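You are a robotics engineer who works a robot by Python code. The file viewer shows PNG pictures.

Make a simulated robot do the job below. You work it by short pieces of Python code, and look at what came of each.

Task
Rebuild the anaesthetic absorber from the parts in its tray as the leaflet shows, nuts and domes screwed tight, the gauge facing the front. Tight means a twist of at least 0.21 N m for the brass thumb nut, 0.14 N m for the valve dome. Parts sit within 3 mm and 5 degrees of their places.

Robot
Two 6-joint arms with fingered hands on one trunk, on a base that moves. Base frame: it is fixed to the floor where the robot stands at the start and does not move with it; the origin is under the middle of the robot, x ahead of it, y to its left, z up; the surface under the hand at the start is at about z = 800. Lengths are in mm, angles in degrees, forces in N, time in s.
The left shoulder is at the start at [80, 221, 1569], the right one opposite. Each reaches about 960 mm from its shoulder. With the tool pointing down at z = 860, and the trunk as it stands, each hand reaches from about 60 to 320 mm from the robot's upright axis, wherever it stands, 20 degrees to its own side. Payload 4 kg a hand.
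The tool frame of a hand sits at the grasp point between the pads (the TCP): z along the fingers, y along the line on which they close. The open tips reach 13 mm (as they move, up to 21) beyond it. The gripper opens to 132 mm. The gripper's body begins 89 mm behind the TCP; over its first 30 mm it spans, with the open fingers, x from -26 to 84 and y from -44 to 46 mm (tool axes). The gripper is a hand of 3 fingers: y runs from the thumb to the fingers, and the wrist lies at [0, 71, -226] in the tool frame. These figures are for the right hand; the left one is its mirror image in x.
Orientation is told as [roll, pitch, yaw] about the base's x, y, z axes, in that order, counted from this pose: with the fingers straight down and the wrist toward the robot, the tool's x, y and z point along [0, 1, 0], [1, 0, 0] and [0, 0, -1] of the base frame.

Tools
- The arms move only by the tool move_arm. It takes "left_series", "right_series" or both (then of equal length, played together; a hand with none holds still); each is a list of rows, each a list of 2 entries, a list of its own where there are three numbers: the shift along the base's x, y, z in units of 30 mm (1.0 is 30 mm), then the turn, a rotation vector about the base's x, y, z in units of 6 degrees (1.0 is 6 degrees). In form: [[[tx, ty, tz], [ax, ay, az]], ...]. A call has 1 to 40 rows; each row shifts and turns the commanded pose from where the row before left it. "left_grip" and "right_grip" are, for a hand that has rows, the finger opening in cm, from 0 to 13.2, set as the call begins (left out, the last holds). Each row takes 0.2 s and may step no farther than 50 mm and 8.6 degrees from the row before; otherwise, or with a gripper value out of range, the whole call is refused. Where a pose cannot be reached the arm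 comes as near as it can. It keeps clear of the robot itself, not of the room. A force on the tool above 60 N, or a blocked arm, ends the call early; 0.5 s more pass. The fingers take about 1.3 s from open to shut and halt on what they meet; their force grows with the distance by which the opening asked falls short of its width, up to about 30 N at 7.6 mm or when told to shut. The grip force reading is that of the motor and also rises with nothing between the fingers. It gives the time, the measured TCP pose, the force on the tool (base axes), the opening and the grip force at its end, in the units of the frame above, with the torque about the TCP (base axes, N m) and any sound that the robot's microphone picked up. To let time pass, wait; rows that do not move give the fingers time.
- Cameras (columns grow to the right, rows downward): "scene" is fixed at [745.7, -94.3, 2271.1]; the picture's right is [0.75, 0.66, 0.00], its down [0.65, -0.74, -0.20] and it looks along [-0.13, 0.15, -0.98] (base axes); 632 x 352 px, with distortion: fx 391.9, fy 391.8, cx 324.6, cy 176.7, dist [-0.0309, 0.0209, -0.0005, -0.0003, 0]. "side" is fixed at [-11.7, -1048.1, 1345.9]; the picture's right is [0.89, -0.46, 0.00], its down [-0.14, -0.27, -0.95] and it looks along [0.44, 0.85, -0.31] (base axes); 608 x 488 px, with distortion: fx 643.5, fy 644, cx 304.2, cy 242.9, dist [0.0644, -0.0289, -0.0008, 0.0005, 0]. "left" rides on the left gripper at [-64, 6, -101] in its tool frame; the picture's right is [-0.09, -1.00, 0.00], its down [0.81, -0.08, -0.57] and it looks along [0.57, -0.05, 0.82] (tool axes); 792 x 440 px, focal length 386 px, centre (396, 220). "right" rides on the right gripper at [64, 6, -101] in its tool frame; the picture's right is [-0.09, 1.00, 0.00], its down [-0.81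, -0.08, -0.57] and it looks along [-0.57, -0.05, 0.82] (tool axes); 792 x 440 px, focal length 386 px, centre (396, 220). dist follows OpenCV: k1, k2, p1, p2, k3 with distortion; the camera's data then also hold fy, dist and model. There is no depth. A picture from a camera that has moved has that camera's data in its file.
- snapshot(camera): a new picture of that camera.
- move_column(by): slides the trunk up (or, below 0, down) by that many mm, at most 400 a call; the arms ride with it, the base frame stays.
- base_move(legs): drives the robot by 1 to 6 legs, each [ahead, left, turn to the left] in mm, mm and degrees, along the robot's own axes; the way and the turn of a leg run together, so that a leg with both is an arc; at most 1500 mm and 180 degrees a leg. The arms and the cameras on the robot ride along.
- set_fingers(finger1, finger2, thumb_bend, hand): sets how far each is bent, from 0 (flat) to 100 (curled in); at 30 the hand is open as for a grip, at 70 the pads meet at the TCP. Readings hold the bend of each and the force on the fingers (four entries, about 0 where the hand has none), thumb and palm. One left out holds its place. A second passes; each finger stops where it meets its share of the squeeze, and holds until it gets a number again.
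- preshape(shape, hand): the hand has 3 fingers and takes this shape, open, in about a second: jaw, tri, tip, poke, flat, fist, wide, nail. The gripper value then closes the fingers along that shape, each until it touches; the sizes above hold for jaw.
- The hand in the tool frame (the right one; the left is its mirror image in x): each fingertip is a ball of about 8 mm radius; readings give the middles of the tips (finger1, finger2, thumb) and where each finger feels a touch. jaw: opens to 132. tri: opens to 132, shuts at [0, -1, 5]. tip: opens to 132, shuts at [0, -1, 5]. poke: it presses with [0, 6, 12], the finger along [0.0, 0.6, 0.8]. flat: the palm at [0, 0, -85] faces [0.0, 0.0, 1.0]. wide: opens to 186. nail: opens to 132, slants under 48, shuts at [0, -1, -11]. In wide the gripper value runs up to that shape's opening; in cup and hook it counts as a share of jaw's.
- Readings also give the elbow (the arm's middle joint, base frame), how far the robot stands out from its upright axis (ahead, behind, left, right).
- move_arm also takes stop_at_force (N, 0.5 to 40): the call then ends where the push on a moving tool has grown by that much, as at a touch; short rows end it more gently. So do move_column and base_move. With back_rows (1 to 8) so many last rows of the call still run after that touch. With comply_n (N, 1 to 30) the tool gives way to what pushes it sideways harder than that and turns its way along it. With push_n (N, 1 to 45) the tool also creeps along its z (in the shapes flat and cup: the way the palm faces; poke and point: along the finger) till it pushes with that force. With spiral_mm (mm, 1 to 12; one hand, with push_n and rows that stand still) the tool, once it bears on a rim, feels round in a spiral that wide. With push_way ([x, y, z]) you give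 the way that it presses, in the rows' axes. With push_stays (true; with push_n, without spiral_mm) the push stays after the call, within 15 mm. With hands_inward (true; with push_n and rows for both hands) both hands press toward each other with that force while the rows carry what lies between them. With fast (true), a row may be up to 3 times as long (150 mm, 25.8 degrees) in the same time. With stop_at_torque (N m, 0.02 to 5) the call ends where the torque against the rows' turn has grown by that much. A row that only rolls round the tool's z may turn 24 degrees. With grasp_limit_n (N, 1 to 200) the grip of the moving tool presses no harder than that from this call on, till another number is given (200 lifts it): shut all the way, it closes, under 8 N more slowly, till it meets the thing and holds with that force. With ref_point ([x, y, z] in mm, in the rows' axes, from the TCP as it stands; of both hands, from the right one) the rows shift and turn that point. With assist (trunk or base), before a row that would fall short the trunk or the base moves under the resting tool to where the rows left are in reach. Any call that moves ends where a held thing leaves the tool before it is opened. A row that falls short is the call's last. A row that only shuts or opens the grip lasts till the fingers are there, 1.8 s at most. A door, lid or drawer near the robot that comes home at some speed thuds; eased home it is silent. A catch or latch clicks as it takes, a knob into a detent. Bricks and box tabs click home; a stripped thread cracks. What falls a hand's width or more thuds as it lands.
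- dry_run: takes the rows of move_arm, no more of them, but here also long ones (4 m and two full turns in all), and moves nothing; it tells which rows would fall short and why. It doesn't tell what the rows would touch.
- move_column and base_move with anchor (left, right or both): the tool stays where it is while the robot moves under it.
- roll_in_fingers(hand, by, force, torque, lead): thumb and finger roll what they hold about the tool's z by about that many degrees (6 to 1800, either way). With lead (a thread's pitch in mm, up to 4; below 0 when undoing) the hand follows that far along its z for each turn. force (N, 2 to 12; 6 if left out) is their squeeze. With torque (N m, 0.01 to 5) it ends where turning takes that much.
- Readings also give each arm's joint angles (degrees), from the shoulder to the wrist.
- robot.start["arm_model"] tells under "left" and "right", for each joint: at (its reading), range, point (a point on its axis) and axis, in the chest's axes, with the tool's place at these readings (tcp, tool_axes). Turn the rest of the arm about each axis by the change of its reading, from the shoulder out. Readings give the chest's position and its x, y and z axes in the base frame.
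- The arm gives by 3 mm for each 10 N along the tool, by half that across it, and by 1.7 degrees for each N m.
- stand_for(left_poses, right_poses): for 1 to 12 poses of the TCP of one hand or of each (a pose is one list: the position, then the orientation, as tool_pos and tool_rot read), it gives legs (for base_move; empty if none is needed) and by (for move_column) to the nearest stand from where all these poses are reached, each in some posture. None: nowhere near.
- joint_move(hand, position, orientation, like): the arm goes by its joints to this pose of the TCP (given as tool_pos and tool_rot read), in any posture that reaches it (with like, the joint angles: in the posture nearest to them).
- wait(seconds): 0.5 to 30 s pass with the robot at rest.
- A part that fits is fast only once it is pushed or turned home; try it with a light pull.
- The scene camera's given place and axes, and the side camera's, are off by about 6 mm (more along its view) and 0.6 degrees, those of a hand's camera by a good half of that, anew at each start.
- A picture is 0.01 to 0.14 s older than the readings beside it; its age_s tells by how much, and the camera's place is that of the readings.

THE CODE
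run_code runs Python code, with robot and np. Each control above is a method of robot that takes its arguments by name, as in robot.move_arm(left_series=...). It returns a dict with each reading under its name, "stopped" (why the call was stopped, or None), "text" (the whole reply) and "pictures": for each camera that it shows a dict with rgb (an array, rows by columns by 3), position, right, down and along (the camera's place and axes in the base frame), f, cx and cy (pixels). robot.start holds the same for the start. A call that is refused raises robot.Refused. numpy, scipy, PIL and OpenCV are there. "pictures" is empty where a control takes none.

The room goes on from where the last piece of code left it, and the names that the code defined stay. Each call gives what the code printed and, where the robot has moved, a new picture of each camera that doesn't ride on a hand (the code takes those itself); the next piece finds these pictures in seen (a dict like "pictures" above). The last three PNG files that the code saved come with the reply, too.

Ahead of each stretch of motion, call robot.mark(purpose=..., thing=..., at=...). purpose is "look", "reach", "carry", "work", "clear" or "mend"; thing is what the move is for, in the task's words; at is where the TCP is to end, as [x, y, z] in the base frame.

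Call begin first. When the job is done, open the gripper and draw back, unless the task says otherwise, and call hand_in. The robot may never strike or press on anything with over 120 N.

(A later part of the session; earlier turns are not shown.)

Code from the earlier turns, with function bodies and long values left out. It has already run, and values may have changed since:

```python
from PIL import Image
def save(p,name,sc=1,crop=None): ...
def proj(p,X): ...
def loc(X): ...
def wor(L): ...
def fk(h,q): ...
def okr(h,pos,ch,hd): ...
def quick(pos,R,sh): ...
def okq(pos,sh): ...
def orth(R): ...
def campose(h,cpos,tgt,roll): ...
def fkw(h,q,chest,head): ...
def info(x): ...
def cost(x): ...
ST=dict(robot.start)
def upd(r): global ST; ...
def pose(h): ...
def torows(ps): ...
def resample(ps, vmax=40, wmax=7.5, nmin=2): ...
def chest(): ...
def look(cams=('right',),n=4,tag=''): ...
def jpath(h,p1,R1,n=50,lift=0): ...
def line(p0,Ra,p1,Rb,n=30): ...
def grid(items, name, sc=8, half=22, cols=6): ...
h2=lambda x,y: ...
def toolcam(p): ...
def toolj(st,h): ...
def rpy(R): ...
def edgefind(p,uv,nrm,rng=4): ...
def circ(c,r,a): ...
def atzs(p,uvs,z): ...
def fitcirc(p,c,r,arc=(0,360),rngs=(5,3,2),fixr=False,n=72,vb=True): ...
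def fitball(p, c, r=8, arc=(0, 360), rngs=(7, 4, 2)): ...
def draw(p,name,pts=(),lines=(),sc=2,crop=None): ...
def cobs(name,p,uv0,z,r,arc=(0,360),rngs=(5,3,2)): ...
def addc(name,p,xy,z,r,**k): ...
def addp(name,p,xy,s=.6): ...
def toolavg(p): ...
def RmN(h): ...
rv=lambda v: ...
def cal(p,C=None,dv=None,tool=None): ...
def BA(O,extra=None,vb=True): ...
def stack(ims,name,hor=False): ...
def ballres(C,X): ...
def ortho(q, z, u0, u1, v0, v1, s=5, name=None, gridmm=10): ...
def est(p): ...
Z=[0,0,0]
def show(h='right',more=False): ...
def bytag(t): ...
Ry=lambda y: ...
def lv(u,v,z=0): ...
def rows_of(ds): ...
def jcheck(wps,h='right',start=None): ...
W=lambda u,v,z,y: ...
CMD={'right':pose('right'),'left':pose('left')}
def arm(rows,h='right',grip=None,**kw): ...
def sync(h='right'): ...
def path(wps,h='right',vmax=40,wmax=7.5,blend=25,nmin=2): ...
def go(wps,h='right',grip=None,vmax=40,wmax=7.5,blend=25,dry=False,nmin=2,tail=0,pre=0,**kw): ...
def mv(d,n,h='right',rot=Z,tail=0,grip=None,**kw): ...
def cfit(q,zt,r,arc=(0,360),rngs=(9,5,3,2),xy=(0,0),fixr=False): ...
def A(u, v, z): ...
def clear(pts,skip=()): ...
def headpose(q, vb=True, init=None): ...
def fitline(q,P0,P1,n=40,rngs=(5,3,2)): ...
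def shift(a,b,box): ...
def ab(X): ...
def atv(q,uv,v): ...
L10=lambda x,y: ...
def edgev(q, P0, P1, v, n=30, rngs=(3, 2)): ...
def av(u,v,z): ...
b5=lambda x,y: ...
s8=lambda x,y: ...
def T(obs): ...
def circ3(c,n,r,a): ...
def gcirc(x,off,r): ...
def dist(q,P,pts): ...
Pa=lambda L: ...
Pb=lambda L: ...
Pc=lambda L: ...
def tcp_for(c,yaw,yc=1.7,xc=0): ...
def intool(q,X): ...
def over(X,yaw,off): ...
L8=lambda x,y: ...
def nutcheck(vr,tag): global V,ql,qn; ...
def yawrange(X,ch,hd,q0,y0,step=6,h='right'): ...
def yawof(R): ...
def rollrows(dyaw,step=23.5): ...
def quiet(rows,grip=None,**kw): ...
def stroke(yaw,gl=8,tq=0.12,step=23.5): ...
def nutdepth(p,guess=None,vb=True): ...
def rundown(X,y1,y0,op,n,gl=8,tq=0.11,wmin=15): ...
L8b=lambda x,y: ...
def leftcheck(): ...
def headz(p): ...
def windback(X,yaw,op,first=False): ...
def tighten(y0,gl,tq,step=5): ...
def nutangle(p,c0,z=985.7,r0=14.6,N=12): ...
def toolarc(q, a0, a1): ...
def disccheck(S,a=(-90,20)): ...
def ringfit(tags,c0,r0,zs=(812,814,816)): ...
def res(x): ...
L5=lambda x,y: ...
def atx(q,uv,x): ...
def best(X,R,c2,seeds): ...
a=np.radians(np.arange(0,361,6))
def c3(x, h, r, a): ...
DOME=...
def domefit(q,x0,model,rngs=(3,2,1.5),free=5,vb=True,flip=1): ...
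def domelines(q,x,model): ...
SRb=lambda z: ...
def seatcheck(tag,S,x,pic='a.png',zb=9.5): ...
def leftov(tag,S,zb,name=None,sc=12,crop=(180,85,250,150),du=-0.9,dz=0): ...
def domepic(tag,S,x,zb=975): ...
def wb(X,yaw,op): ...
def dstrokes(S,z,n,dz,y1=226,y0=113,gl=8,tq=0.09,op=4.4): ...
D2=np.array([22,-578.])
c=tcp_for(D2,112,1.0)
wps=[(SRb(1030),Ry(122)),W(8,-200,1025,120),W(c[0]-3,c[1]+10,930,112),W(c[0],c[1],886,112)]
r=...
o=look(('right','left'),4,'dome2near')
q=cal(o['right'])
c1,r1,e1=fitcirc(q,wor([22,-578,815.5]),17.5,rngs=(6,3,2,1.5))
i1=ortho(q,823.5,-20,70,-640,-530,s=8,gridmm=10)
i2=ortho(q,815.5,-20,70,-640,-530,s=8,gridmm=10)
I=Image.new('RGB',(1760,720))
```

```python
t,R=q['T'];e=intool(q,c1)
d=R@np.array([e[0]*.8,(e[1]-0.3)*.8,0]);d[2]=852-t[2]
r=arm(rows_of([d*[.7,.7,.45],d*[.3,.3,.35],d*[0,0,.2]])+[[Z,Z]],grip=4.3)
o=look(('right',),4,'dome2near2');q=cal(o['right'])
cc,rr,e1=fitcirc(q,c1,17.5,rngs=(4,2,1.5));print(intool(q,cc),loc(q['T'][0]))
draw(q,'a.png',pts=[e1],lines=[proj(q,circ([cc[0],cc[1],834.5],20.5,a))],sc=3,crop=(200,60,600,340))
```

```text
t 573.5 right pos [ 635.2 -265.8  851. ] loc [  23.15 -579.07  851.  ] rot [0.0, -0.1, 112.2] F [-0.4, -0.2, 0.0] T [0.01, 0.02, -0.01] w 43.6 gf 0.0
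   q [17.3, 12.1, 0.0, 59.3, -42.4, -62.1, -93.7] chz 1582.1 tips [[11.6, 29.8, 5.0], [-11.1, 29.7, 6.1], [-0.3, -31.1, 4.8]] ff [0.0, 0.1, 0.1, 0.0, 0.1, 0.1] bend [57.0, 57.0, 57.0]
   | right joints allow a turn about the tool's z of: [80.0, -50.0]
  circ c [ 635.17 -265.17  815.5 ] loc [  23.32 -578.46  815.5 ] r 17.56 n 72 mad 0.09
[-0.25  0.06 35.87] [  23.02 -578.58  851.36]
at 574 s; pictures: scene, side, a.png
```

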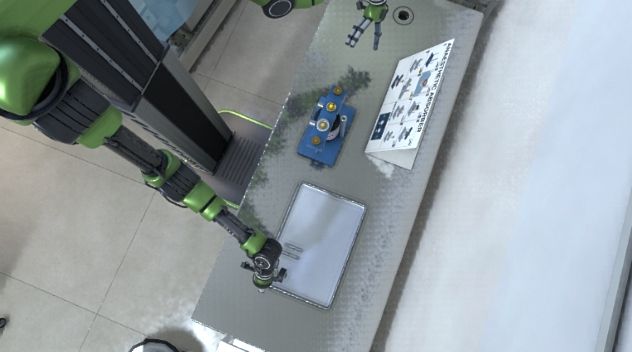

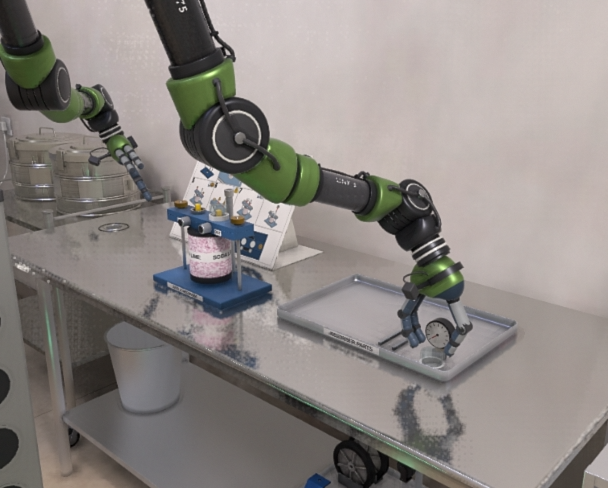

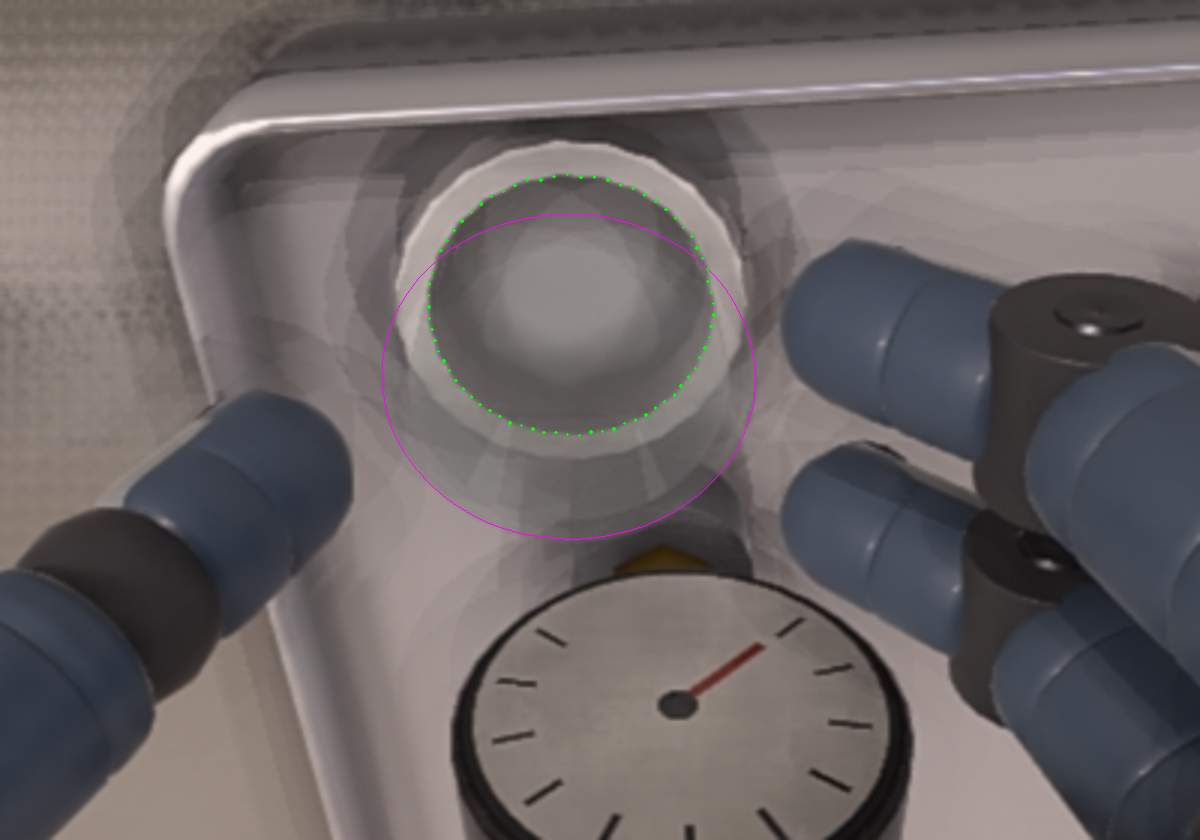

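```python
r=arm(rows_of([[0,0,-4.7]]*4),stop_at_force=4)
o=look(('right',),4,'dome2down');q=cal(o['right'])
cc,rr,e1=fitcirc(q,c1,17.5,rngs=(4,2,1.5));print(intool(q,cc),loc(q['T'][0]))
e=intool(q,cc)
if not r['stopped'] and np.hypot(e[0],e[1]-.5)<2.2:
    r=arm([[Z,Z]]*3,grip=0,grasp_limit_n=10)
    o=look(('right',),4,'dome2grip');q=cal(o['right']);x2,E=domefit(q,[e[0],e[1],e[2]-.5,0,0],DOME[:2]+DOME[4:],free=3)
save(q,'a.png',3,crop=(200,60,600,340))
```

```text
t 574.9 right pos [ 635.9 -264.1  831.8] loc [  24.36 -577.68  831.8 ] rot [0.0, -0.1, 112.2] F [1.5, 1.3, 0.1] T [-0.02, 0.02, -0.03] w 43.6 gf 0.0
   q [17.2, 14.2, 0.0, 52.7, -44.1, -58.9, -90.1] chz 1582.1 tips [[11.6, 29.8, 5.0], [-11.1, 29.7, 6.1], [-0.3, -31.1, 4.8]] ff [0.1, 0.1, 0.0, 0.0, 0.0, 0.1] bend [57.0, 57.0, 57.0]
   | right joints allow a turn about the tool's z of: [50.0, -50.0]
  circ c [ 634.49 -264.82  815.5 ] loc [  22.79 -577.92  815.5 ] r 17.51 n 72 mad 0.08
[ 1.15 -0.57 16.51] [  23.88 -577.3   832.01]
t 576.1 right pos [ 635.8 -264.2  831.6] loc [  24.23 -577.74  831.6 ] rot [0.0, -0.1, 112.2] F [0.5, -0.3, 0.0] T [0.0, 0.01, 0.0] w 36.4 gf 10.4
   q [17.2, 14.2, 0.0, 52.7, -44.2, -58.9, -90.1] chz 1582.1 tips [[12.2, 26.3, 5.1], [-12.4, 24.8, 4.7], [-0.5, -25.5, 4.5]] ff [4.7, 4.1, 0.1, 0.0, 8.8, 0.1] bend [59.0, 60.0, 59.0]
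   | right_mean force: [0.05, -0.09, 0.23]
   | right_touch: [[9.5, 20.9, 4.2], [-8.4, 20.0, 5.7], [-0.8, -18.6, 4.2]]
   | right joints allow a turn about the tool's z of: [50.0, -50.0]
x [ 0.68  0.8  15.93  0.    0.  ] [(38, 0.08, 0.26), (21, -0.05, 0.13), (8, -0.22, 0.43)]
at 576 s; pictures: scene, side, a.png
```

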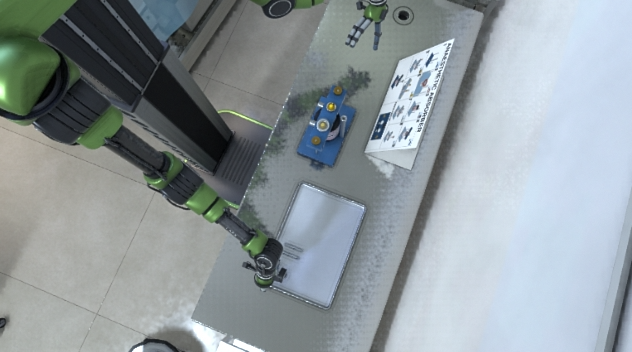

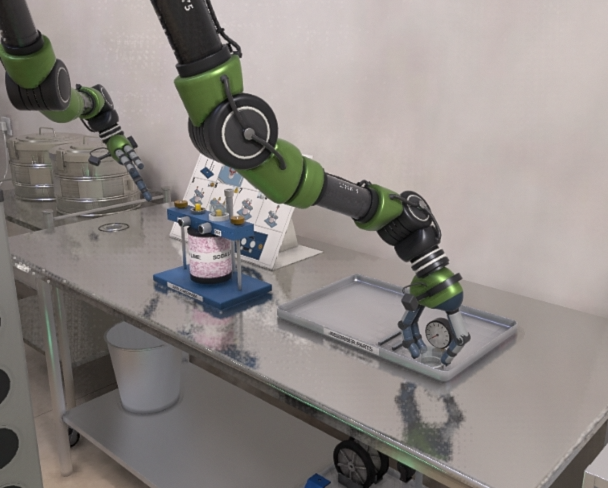

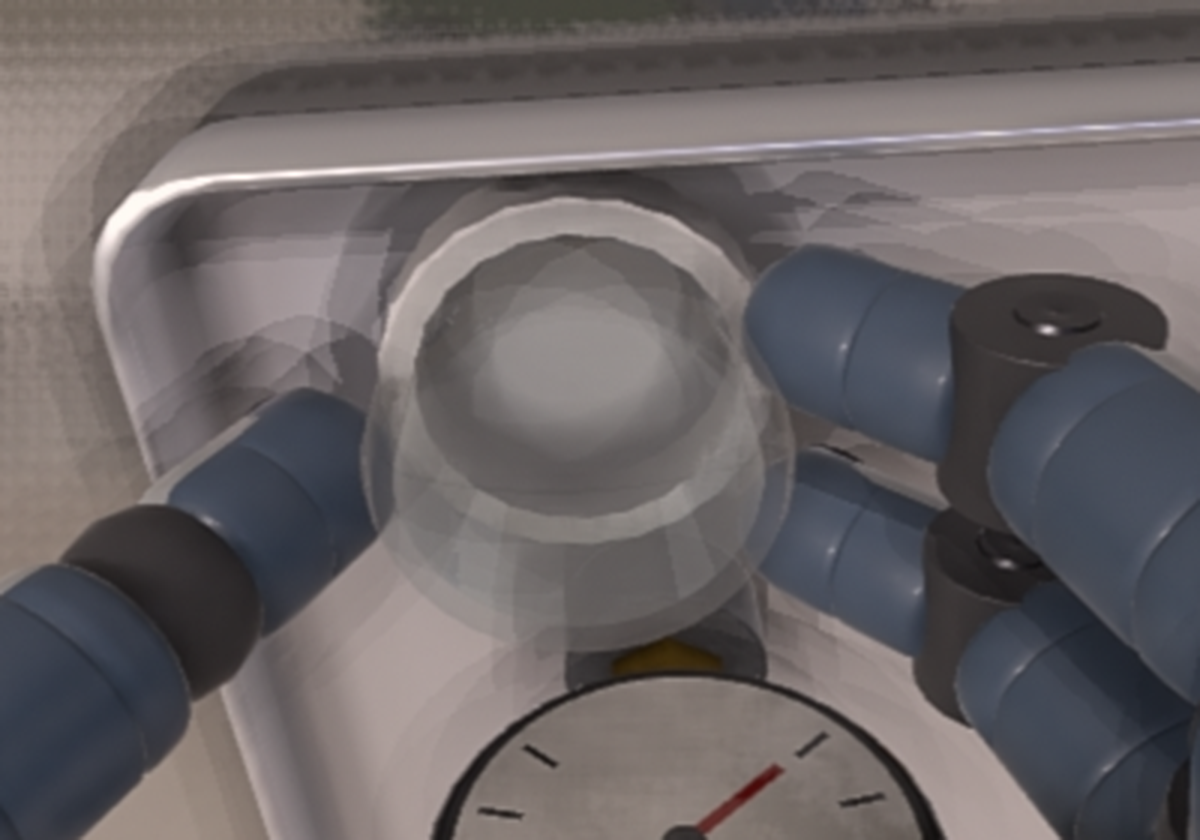

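```python
SLb=lambda z:A(-0.5,35.5,z)
offD=np.array([0.7,0.8,25.3]);p=loc(pose('right')[0])
wps=[W(p[0]-1,p[1],870,112),W(p[0]-6,p[1]+10,925,116),W(6,-190,1042,190),over(A(-1,-20,1016),220,offD),over(SLb(1014),228,offD),over(SLb(984.5),230,offD)]
jcheck(wps)
robot.mark(purpose='carry',thing='second valve dome',at=SLb(1002).tolist())
rows=rows_of([[0,0,5],[0,0,9]]);p0=CMD['right'];CMD['right']=(p0[0]+[0,0,14],p0[1]);rows+=path(wps,'right',42,8,18,2)+[[Z,Z]];CMD['right']=p0
print(len(rows));r=arm(rows)
q,x2,cr,bot=seatcheck('dome2over',SLb,x2)
```

```text
[  23. -578.  870.] [  0.   0. 112.] q [ 17.  11.   0.  63. -42. -65. -96.] err 0.0 maxj6 65 elbow [-286. -412. 1223.] wrist [  19. -507. 1096.]
[  18. -568.  925.] [  0.   0. 116.] q [  16.    7.    0.   79.  -38.  -71. -106.] err 0.0 maxj6 71 elbow [-315. -401. 1215.] wrist [   9. -498. 1151.]
[   6. -190. 1042.] [   0.    0. -170.] q [ -31.    1.    0.  105.  -25.  -75. -141.] err 0.0 maxj6 75 elbow [-354. -355. 1208.] wrist [ -64. -180. 1268.]
[  -0.  -17. 1041.] [   0.    0. -140.] q [ -46.   14.    0.   89.  -17.  -66. -154.] err 0.0 maxj6 74 elbow [-304. -288. 1228.] wrist [ -66.  -43. 1267.]
[  -0.   39. 1039.] [   0.    0. -132.] q [ -49.   20.    0.   80.  -14.  -62. -158.] err 0.0 maxj6 66 elbow [-286. -256. 1243.] wrist [ -62.    4. 1265.]
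[  -0.   39. 1010.] [   0.    0. -130.] q [ -49.   20.    0.   76.  -13.  -57. -159.] err 0.0 maxj6 62 elbow [-287. -257. 1242.] wrist [ -60.    2. 1235.]
23
t 582.0 right pos [ 419.3  313.1 1009.4] loc [   2.1    38.42 1009.4 ] rot [-0.1, 0.0, -130.0] F [-0.2, 0.6, -0.1] T [0.02, 0.02, 0.02] w 35.8 gf 9.6
   q [-49.2, 19.2, 0.0, 76.6, -13.1, -57.6, -159.3] chz 1581.1 tips [[12.2, 26.3, 5.1], [-12.4, 24.8, 4.7], [-0.5, -25.5, 4.5]] ff [4.6, 4.1, 0.0, 0.0, 8.5, 0.0] bend [59.0, 60.0, 59.0]
   | right_touch: [[9.2, 20.3, 4.5], [-7.4, 20.1, 5.4], [-0.2, -19.0, 4.9]]
   | right joints allow a turn about the tool's z of: [130.0, -10.0]
x [ 0.82  0.94 15.46  0.    0.  ] [(67, 0.03, 0.21), (34, 0.29, 0.3)]
rim [ -0.17  35.86 979.3 ] 21 dome bottom [  1.17  34.88 984.58] tcp [   1.55   36.03 1009.54]
at 582 s; pictures: scene, side, a.png
```

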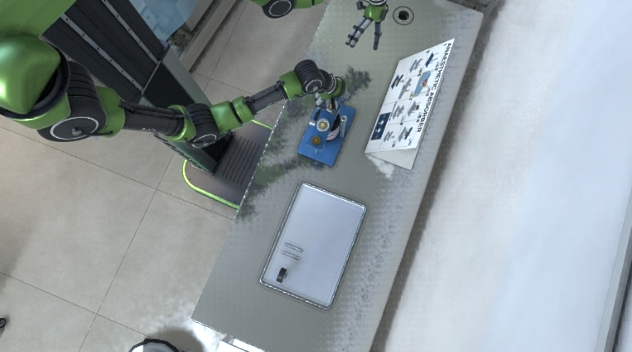

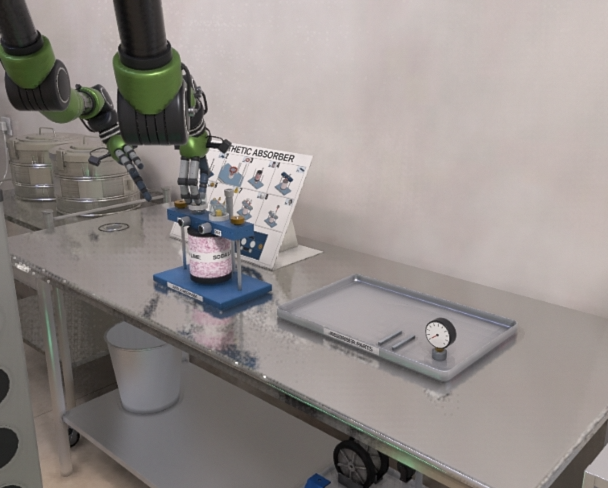

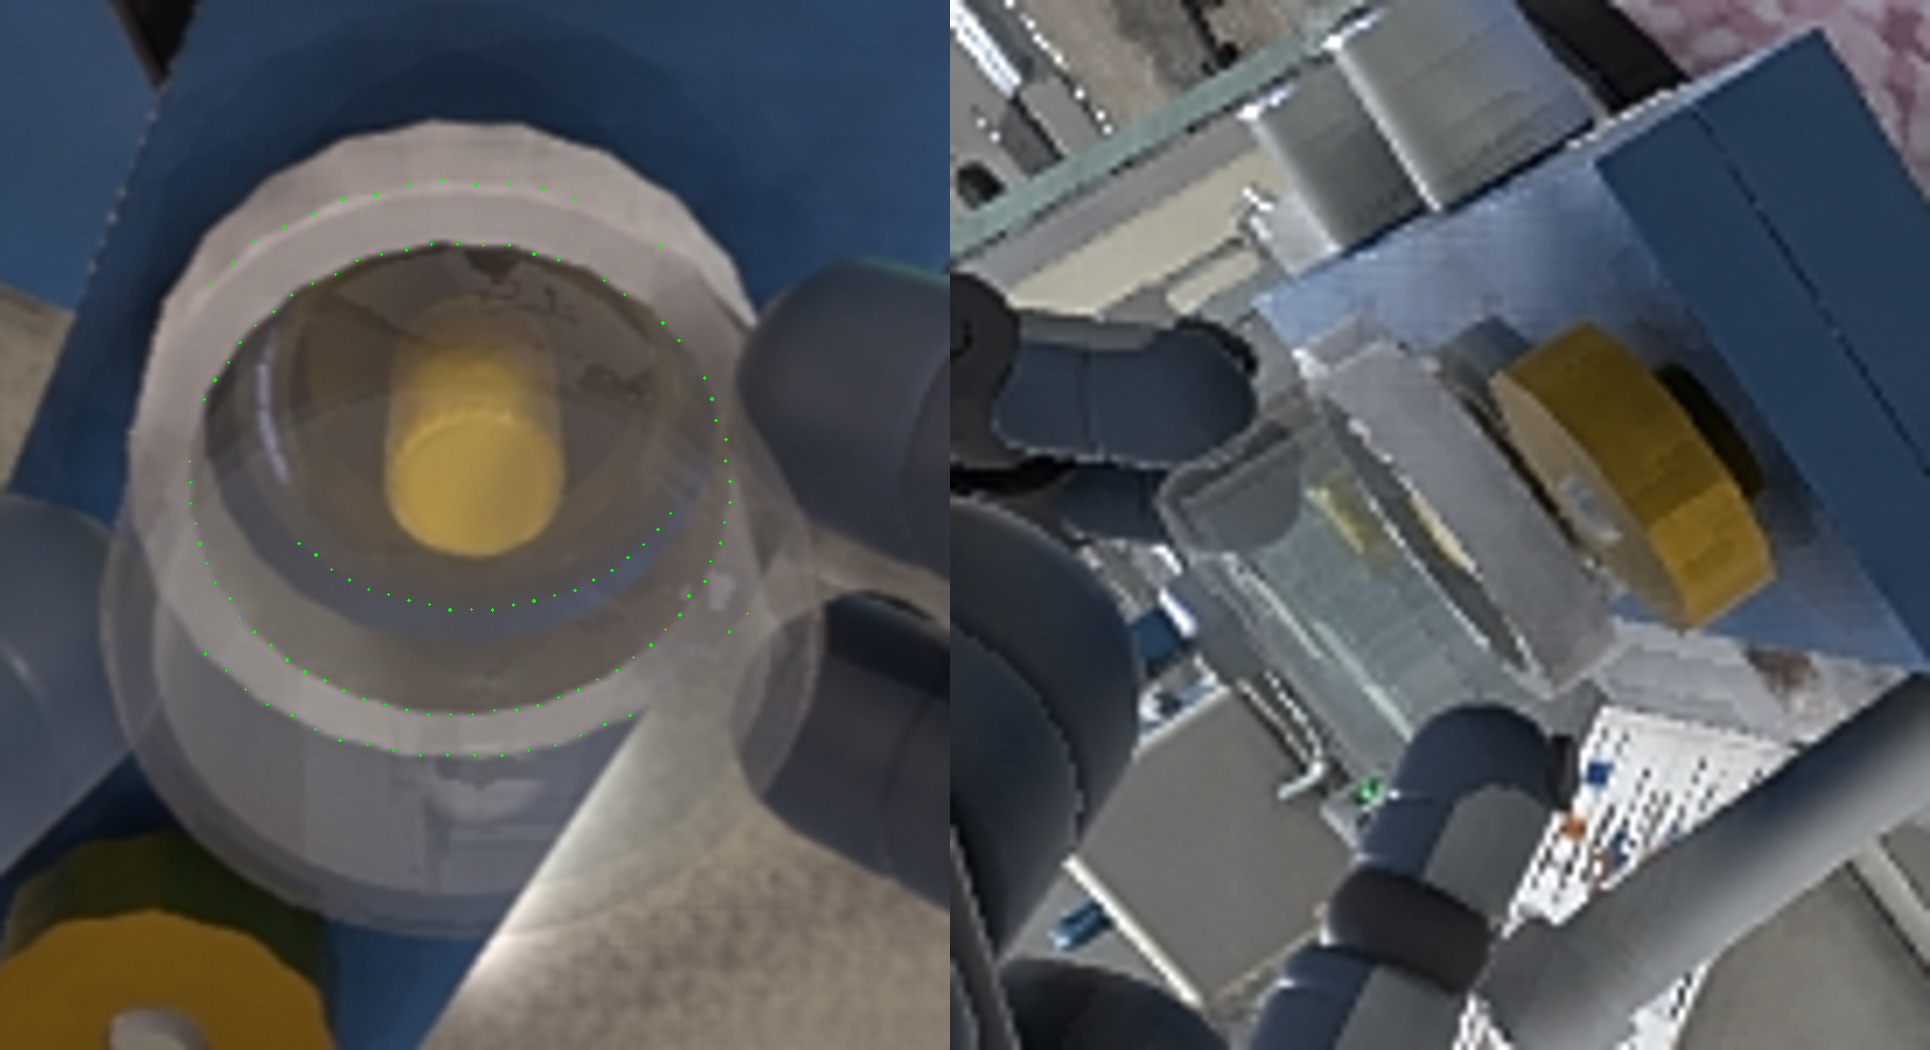

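```python
rows=rows_of([av(-0.9,0.6,-1.5)]+[av(0,0,-1.5)]*7)
r=arm(rows,stop_at_force=3)
q,x2,cr,bot=seatcheck('dome2on',SLb,x2)
leftov('dome2on',SLb,976,'b.png',crop=(185,85,260,160))
```

```text
t 583.7 right pos [ 418.5  312.  1004.7] loc [   0.99   37.63 1004.7 ] rot [-0.1, -0.1, -130.0] F [0.7, 1.2, -0.4] T [-0.01, 0.01, 0.02] w 35.3 gf 9.7
   q [-49.3, 18.9, 0.0, 76.1, -13.3, -56.9, -159.0] chz 1582.0 tips [[12.0, 25.1, 3.8], [-12.1, 23.6, 5.3], [-0.2, -26.5, 3.5]] ff [4.8, 4.3, 0.0, 0.0, 9.8, 0.0] bend [60.0, 60.0, 59.0]
   | right_touch: [[9.5, 20.5, 5.3], [-8.0, 19.0, 5.2], [0.4, -20.4, 3.9]]
   | right joints allow a turn about the tool's z of: [130.0, -10.0]
   | stopped in row 6 (right hand): the force on the tool changed by as much as was asked; the commanded pose now lies on the row's line, as far along as the tool got
x [ 0.79  0.31 15.83  0.    0.  ] [(69, 0.02, 0.23), (38, 0.05, 0.23)]
rim [ -0.12  36.59 979.3 ] 12 dome bottom [  0.34  35.53 978.79] tcp [   0.25   36.36 1004.13]
at 584 s; pictures: scene, side, a.png, b.png
```

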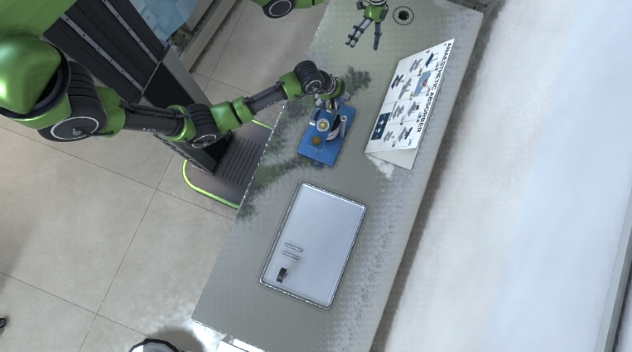

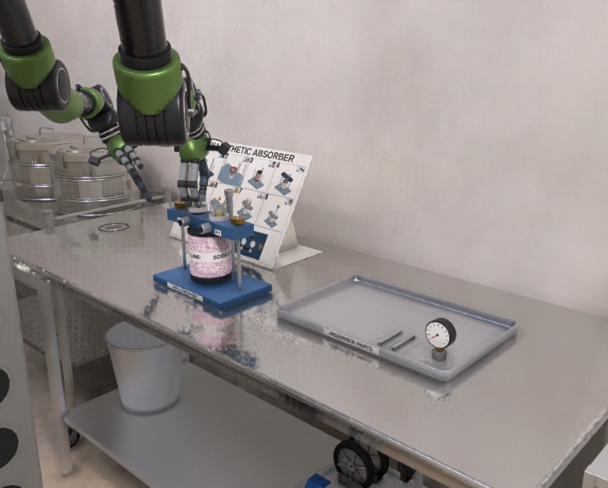

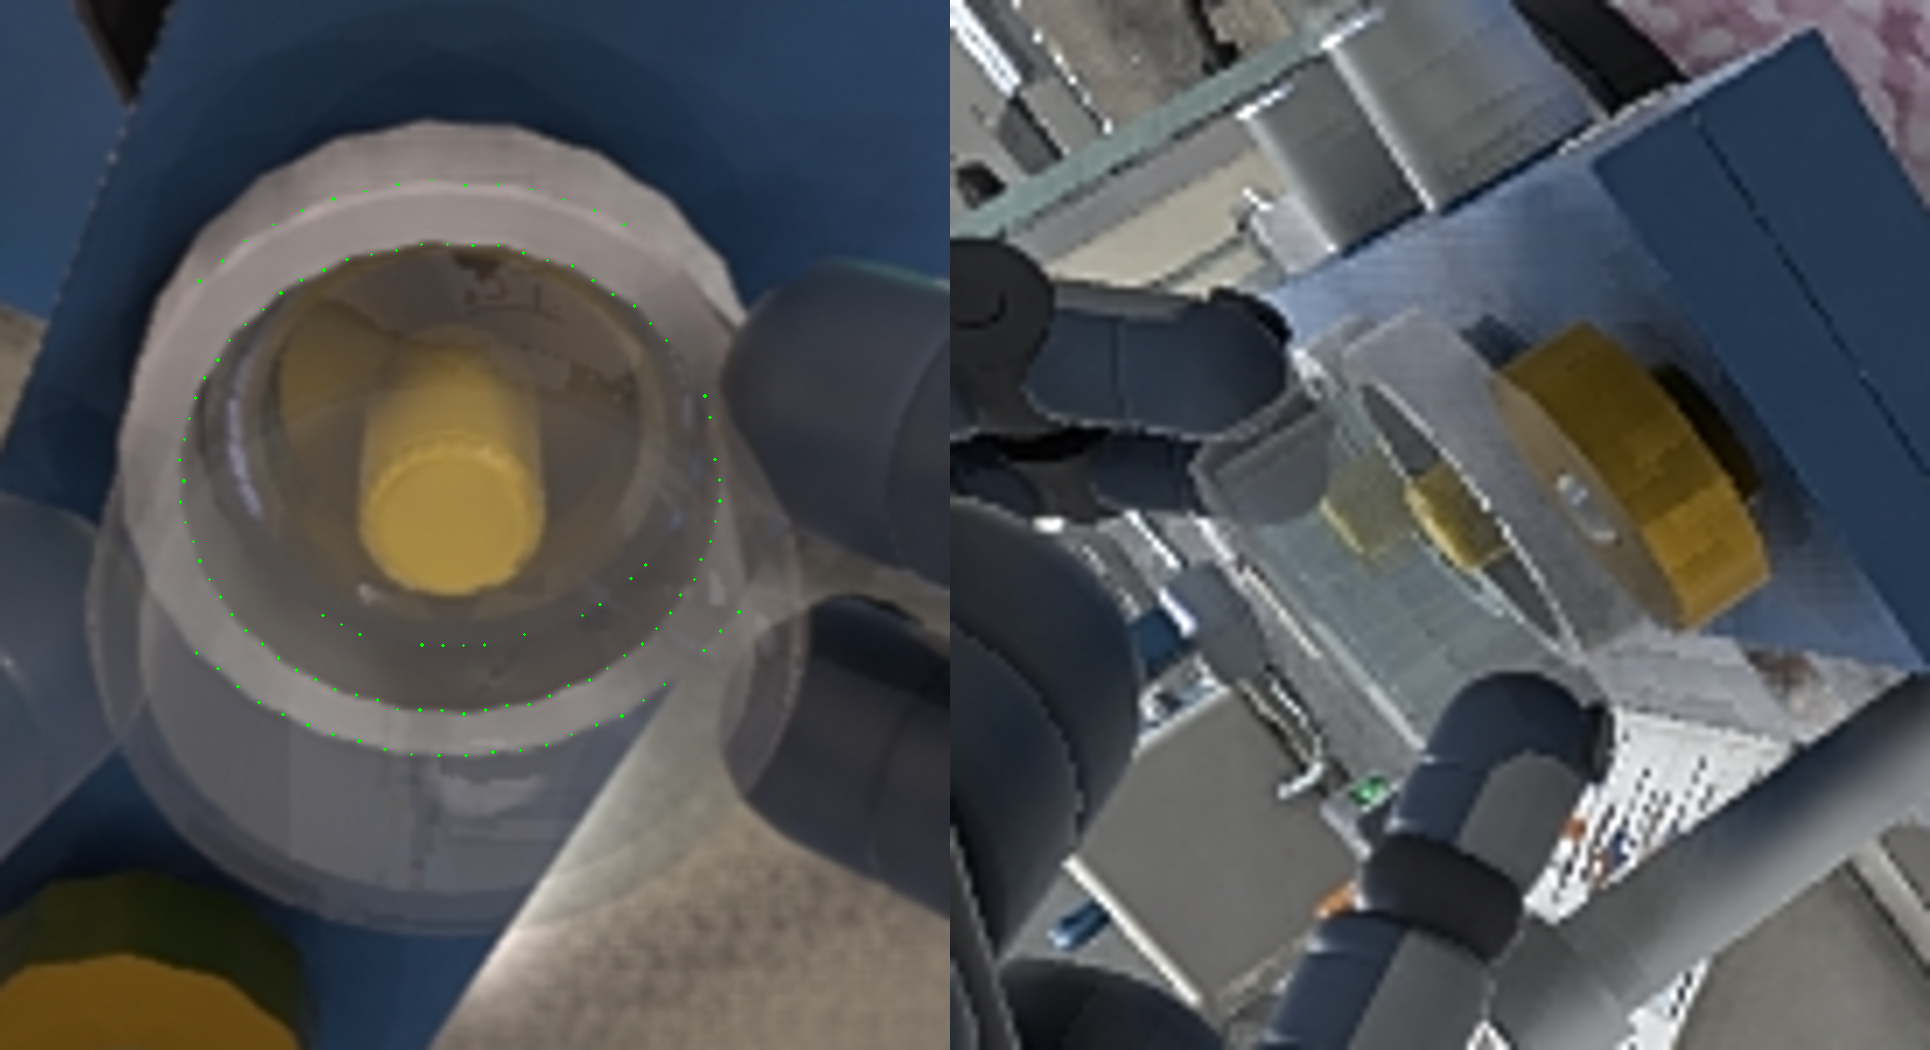

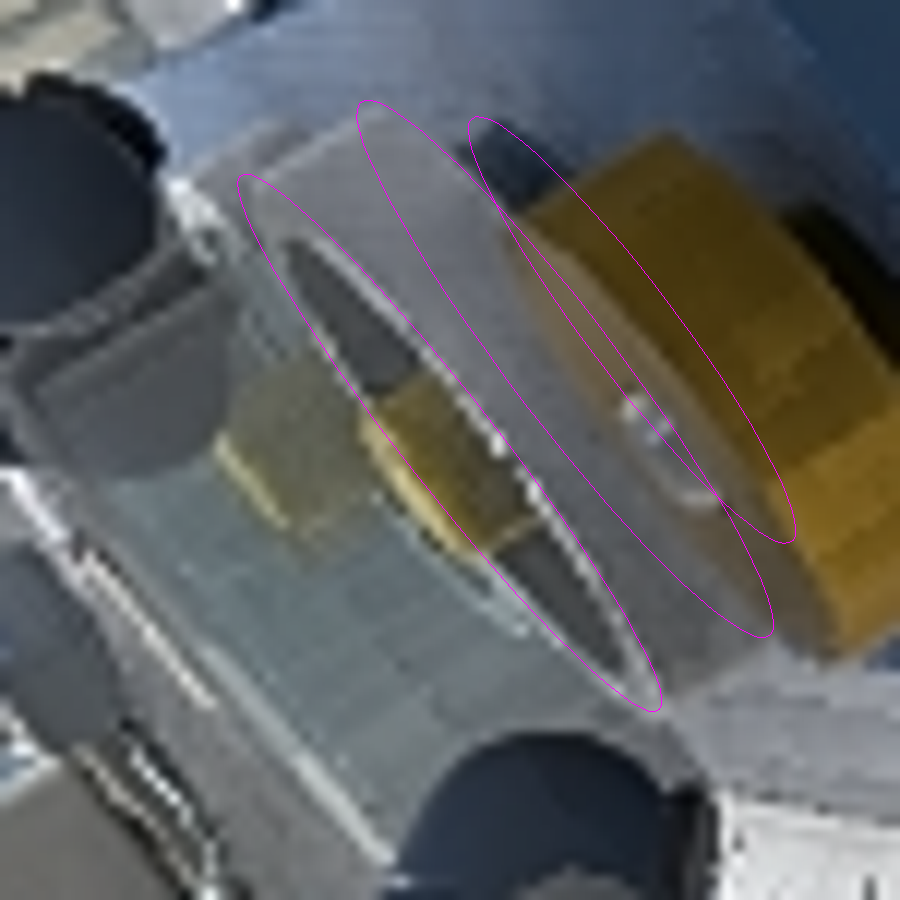

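```python
p,R=pose('right');ref=R@np.array([0.8,0.3,20.])
robot.mark(purpose='work',thing='second valve dome',at=SLb(998).tolist())
rows=[[Z,[0,0,-8.35/6]]]*14
r=quiet(rows,None,ref_point=ref.tolist(),push_n=3,stop_at_torque=0.12)
q,x2=domepic('dome2s1',SLb,x2)
ZC=[(q['T'][0]+q['T'][1]@x2[:3])[2]]
if not r['stopped'] and ZC[0]<988.2:
    r=dstrokes(SLb,1000.3,2,0.6,y1=232,y0=113)
    q,x2=domepic('dome2s3',SLb,[0,0.5,pose('right')[0][2]-ZC[0],0,0])
leftov('dome2s3',SLb,976,'b.png',crop=(185,85,260,160))
```

```text
t 587.5 [  -0.3   34.6 1000.1] yaw 113.1 [-0.3  0. ] F [-0.3, -2.2, 3.8] T [0.02, 0.01, 0.05] w 35.7 gf 9.9  []
x [ 0.79  0.24 15.39  0.    0.  ] [(70, -0.01, 0.25), (36, 0.24, 0.25)]
collar top [ -1.14  35.83 985.85] tcp [  -0.41   35.66 1001.24]
t 590.2 [  -0.6   35.7 1002.2] yaw 232.0 [ 0.5 -0.3] F [-0.5, 0.2, -0.1] T [0.03, -0.04, -0.03] w 44.2 gf 0.1  []
t 592.8 [   0.9   35.4 1001.6] yaw 113.1 [0.1 0.6] F [-2.6, -3.2, 0.5] T [0.01, 0.0, 0.04] w 37.1 gf 8.3  []
     in tool [ 1.   0.1 15.3] collar top [ -1.3  35.7 987. ]
t 594.6 [  -1.6   35.  1000.3] yaw 231.9 [0.  0.1] F [1.3, -0.7, -0.7] T [-0.02, 0.0, -0.03] w 45.3 gf 0.0  []
t 597.3 [  -0.6   35.6 1000. ] yaw 113.4 [-0.2  0.2] F [-3.4, -2.2, 0.3] T [0.02, 0.02, 0.06] w 36.1 gf 7.7  []
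     in tool [ 0.5 -0.6 14.4] collar top [ -1.2  35.3 986.2]
x [ 0.18 -0.1  14.4   0.    0.  ] [(27, -0.05, 0.29), (24, -0.03, 0.36)]
collar top [ -0.88  35.84 986.25] tcp [  -0.77   36.   1000.64]
at 597 s; pictures: scene, side, a.png, b.png
```

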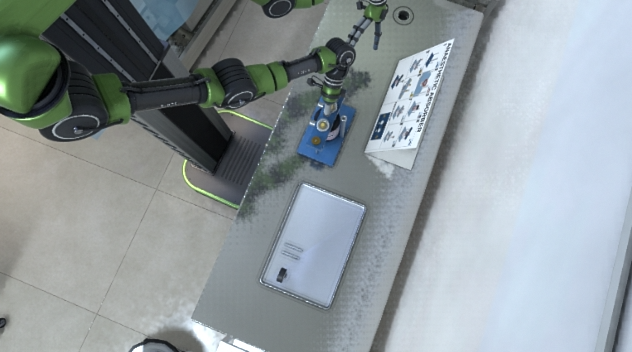

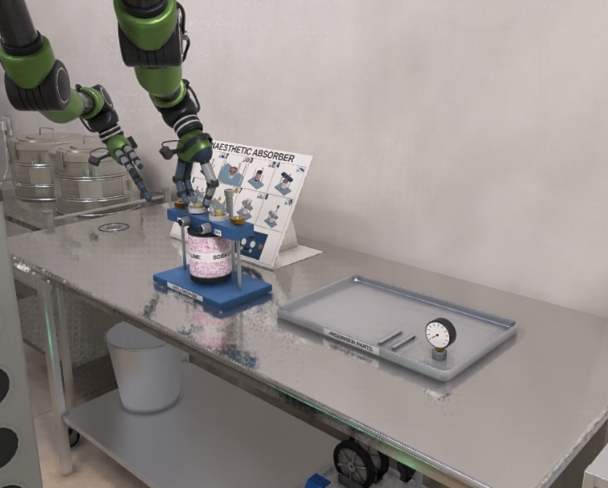

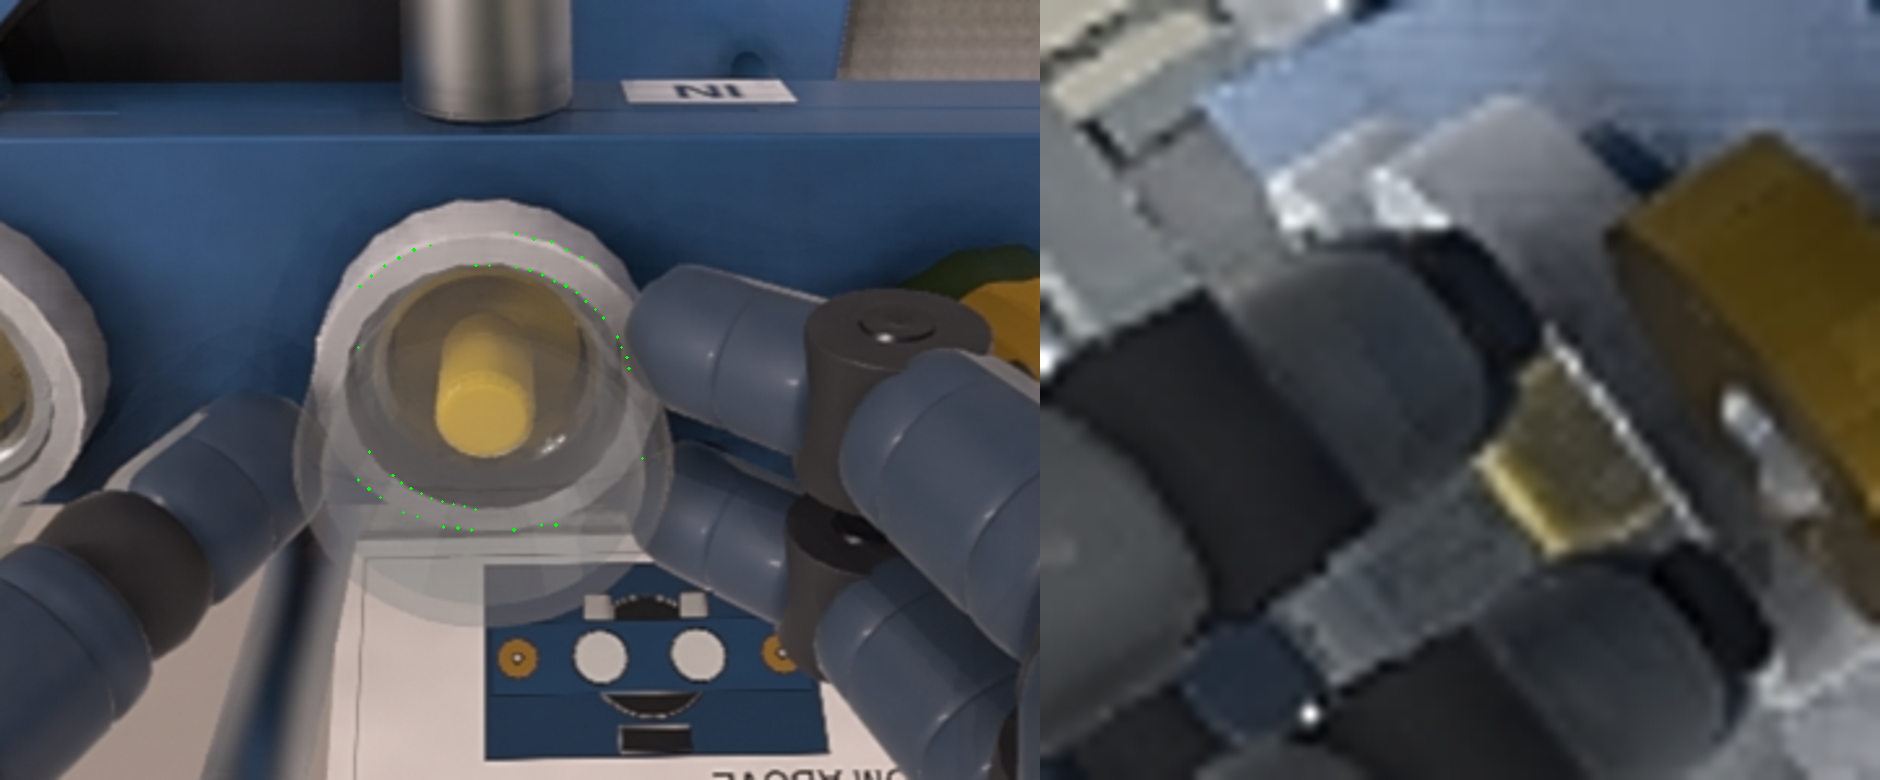

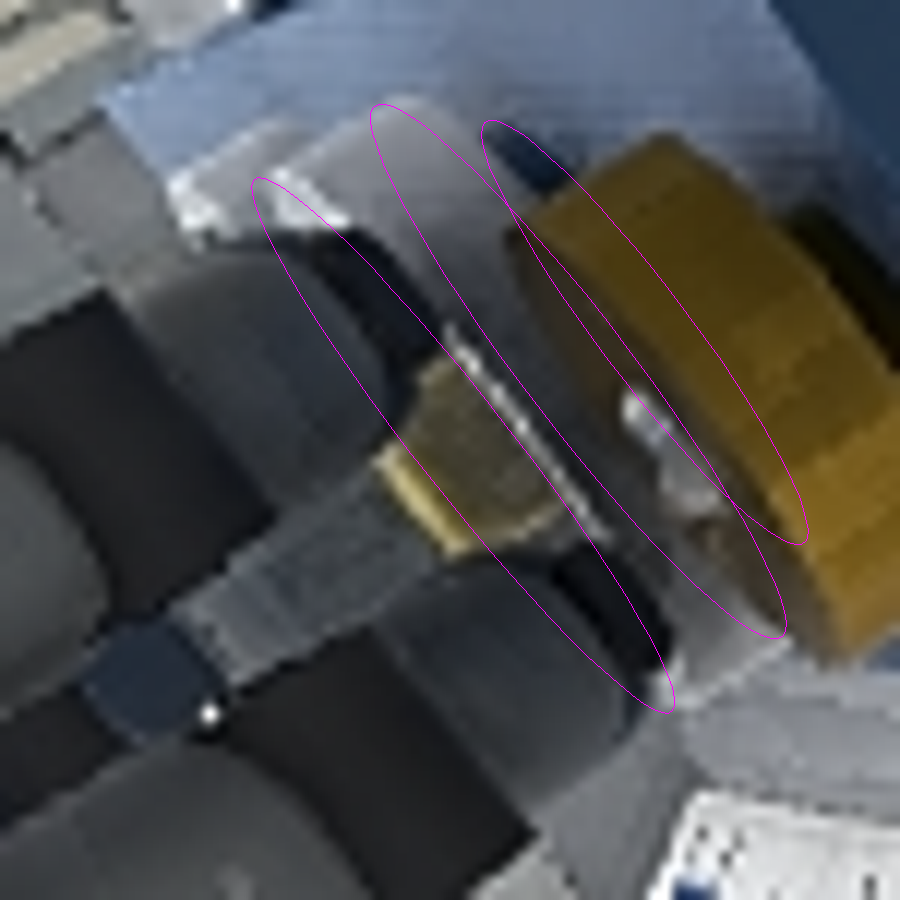

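```python
r=dstrokes(SLb,999.0,5,0.65,y1=232,y0=113,gl=6.5)
q,x2=domepic('dome2s4',SLb,[0.5,0,pose('right')[0][2]-ZC[0],0,0])
leftov('dome2s4',SLb,971,'b.png',crop=(185,85,260,160))
```

```text
t 599.4 [  0.1  35.9 997.7] yaw 231.9 [ 0.3 -0.3] F [0.2, -0.5, 0.2] T [-0.01, -0.02, -0.03] w 44.9 gf 0.1  []
t 601.7 [  0.3  35.8 998. ] yaw 113.1 [-0.2  0.3] F [-2.4, -3.3, -0.2] T [-0.01, 0.03, 0.02] w 37.2 gf 6.4  []
     in tool [ 1.1 -0.3 13.1] collar top [ -1.5  35.5 985.4]
t 603.9 [   1.    36.7 1000.5] yaw 232.0 [-0.1  0. ] F [0.4, 0.2, 0.3] T [-0.01, 0.04, 0.01] w 43.0 gf 0.2  []
t 606.5 [  0.1  35.4 998.3] yaw 112.8 [-0.2  0.4] F [-1.1, -2.8, 2.6] T [-0.01, 0.01, 0.02] w 35.8 gf 6.6  []
     in tool [ 0.8 -0.1 14.5] collar top [ -1.1  35.4 984.6]
t 608.2 [ -0.5  35.1 998.7] yaw 231.9 [ 0.2 -0.3] F [0.0, 0.7, -0.1] T [0.01, 0.0, -0.01] w 43.4 gf 0.0  []
t 610.5 [ -1.2  35.5 997.6] yaw 113.0 [-0.2  0.3] F [0.0, -3.3, 2.3] T [-0.04, -0.01, 0.06] w 36.1 gf 6.6  []
     in tool [ 0.8 -0.5 14. ] collar top [ -1.8  35.7 983.7]
t 612.7 [ -1.2  35.2 999. ] yaw 232.1 [-0.2  0. ] F [-0.8, 0.7, -0.2] T [0.02, 0.01, 0.02] w 43.8 gf 0.1  []
t 615.1 [  0.2  34.3 998.3] yaw 112.8 [-0.1 -0.4] F [1.0, -0.7, 0.2] T [0.01, -0.04, 0.01] w 35.9 gf 6.2  []
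     in tool [ 0.  -0.4 14.7] collar top [ -1.1  35.1 983.8]
t 617.1 [ -1.6  36.4 996.5] yaw 231.7 [0. 0.] F [-0.9, 0.6, -1.1] T [0.02, 0.03, -0.02] w 44.3 gf 0.0  []
t 619.4 [ -0.2  36.3 994.4] yaw 113.2 [-0.1  0.4] F [0.7, -3.3, 1.0] T [-0.02, 0.01, 0.04] w 37.7 gf 6.8  []
     in tool [ 0.7 -0.5 12.7] collar top [ -1.8  35.8 982.2]
x [ 0.7  -0.53 12.73  0.    0.  ] [(69, -0.01, 0.24), (34, 0.04, 0.26)]
collar top [ -1.74  35.84 982.14] tcp [ -1.12  36.52 994.87]
at 619 s; pictures: scene, side, a.png, b.png
```

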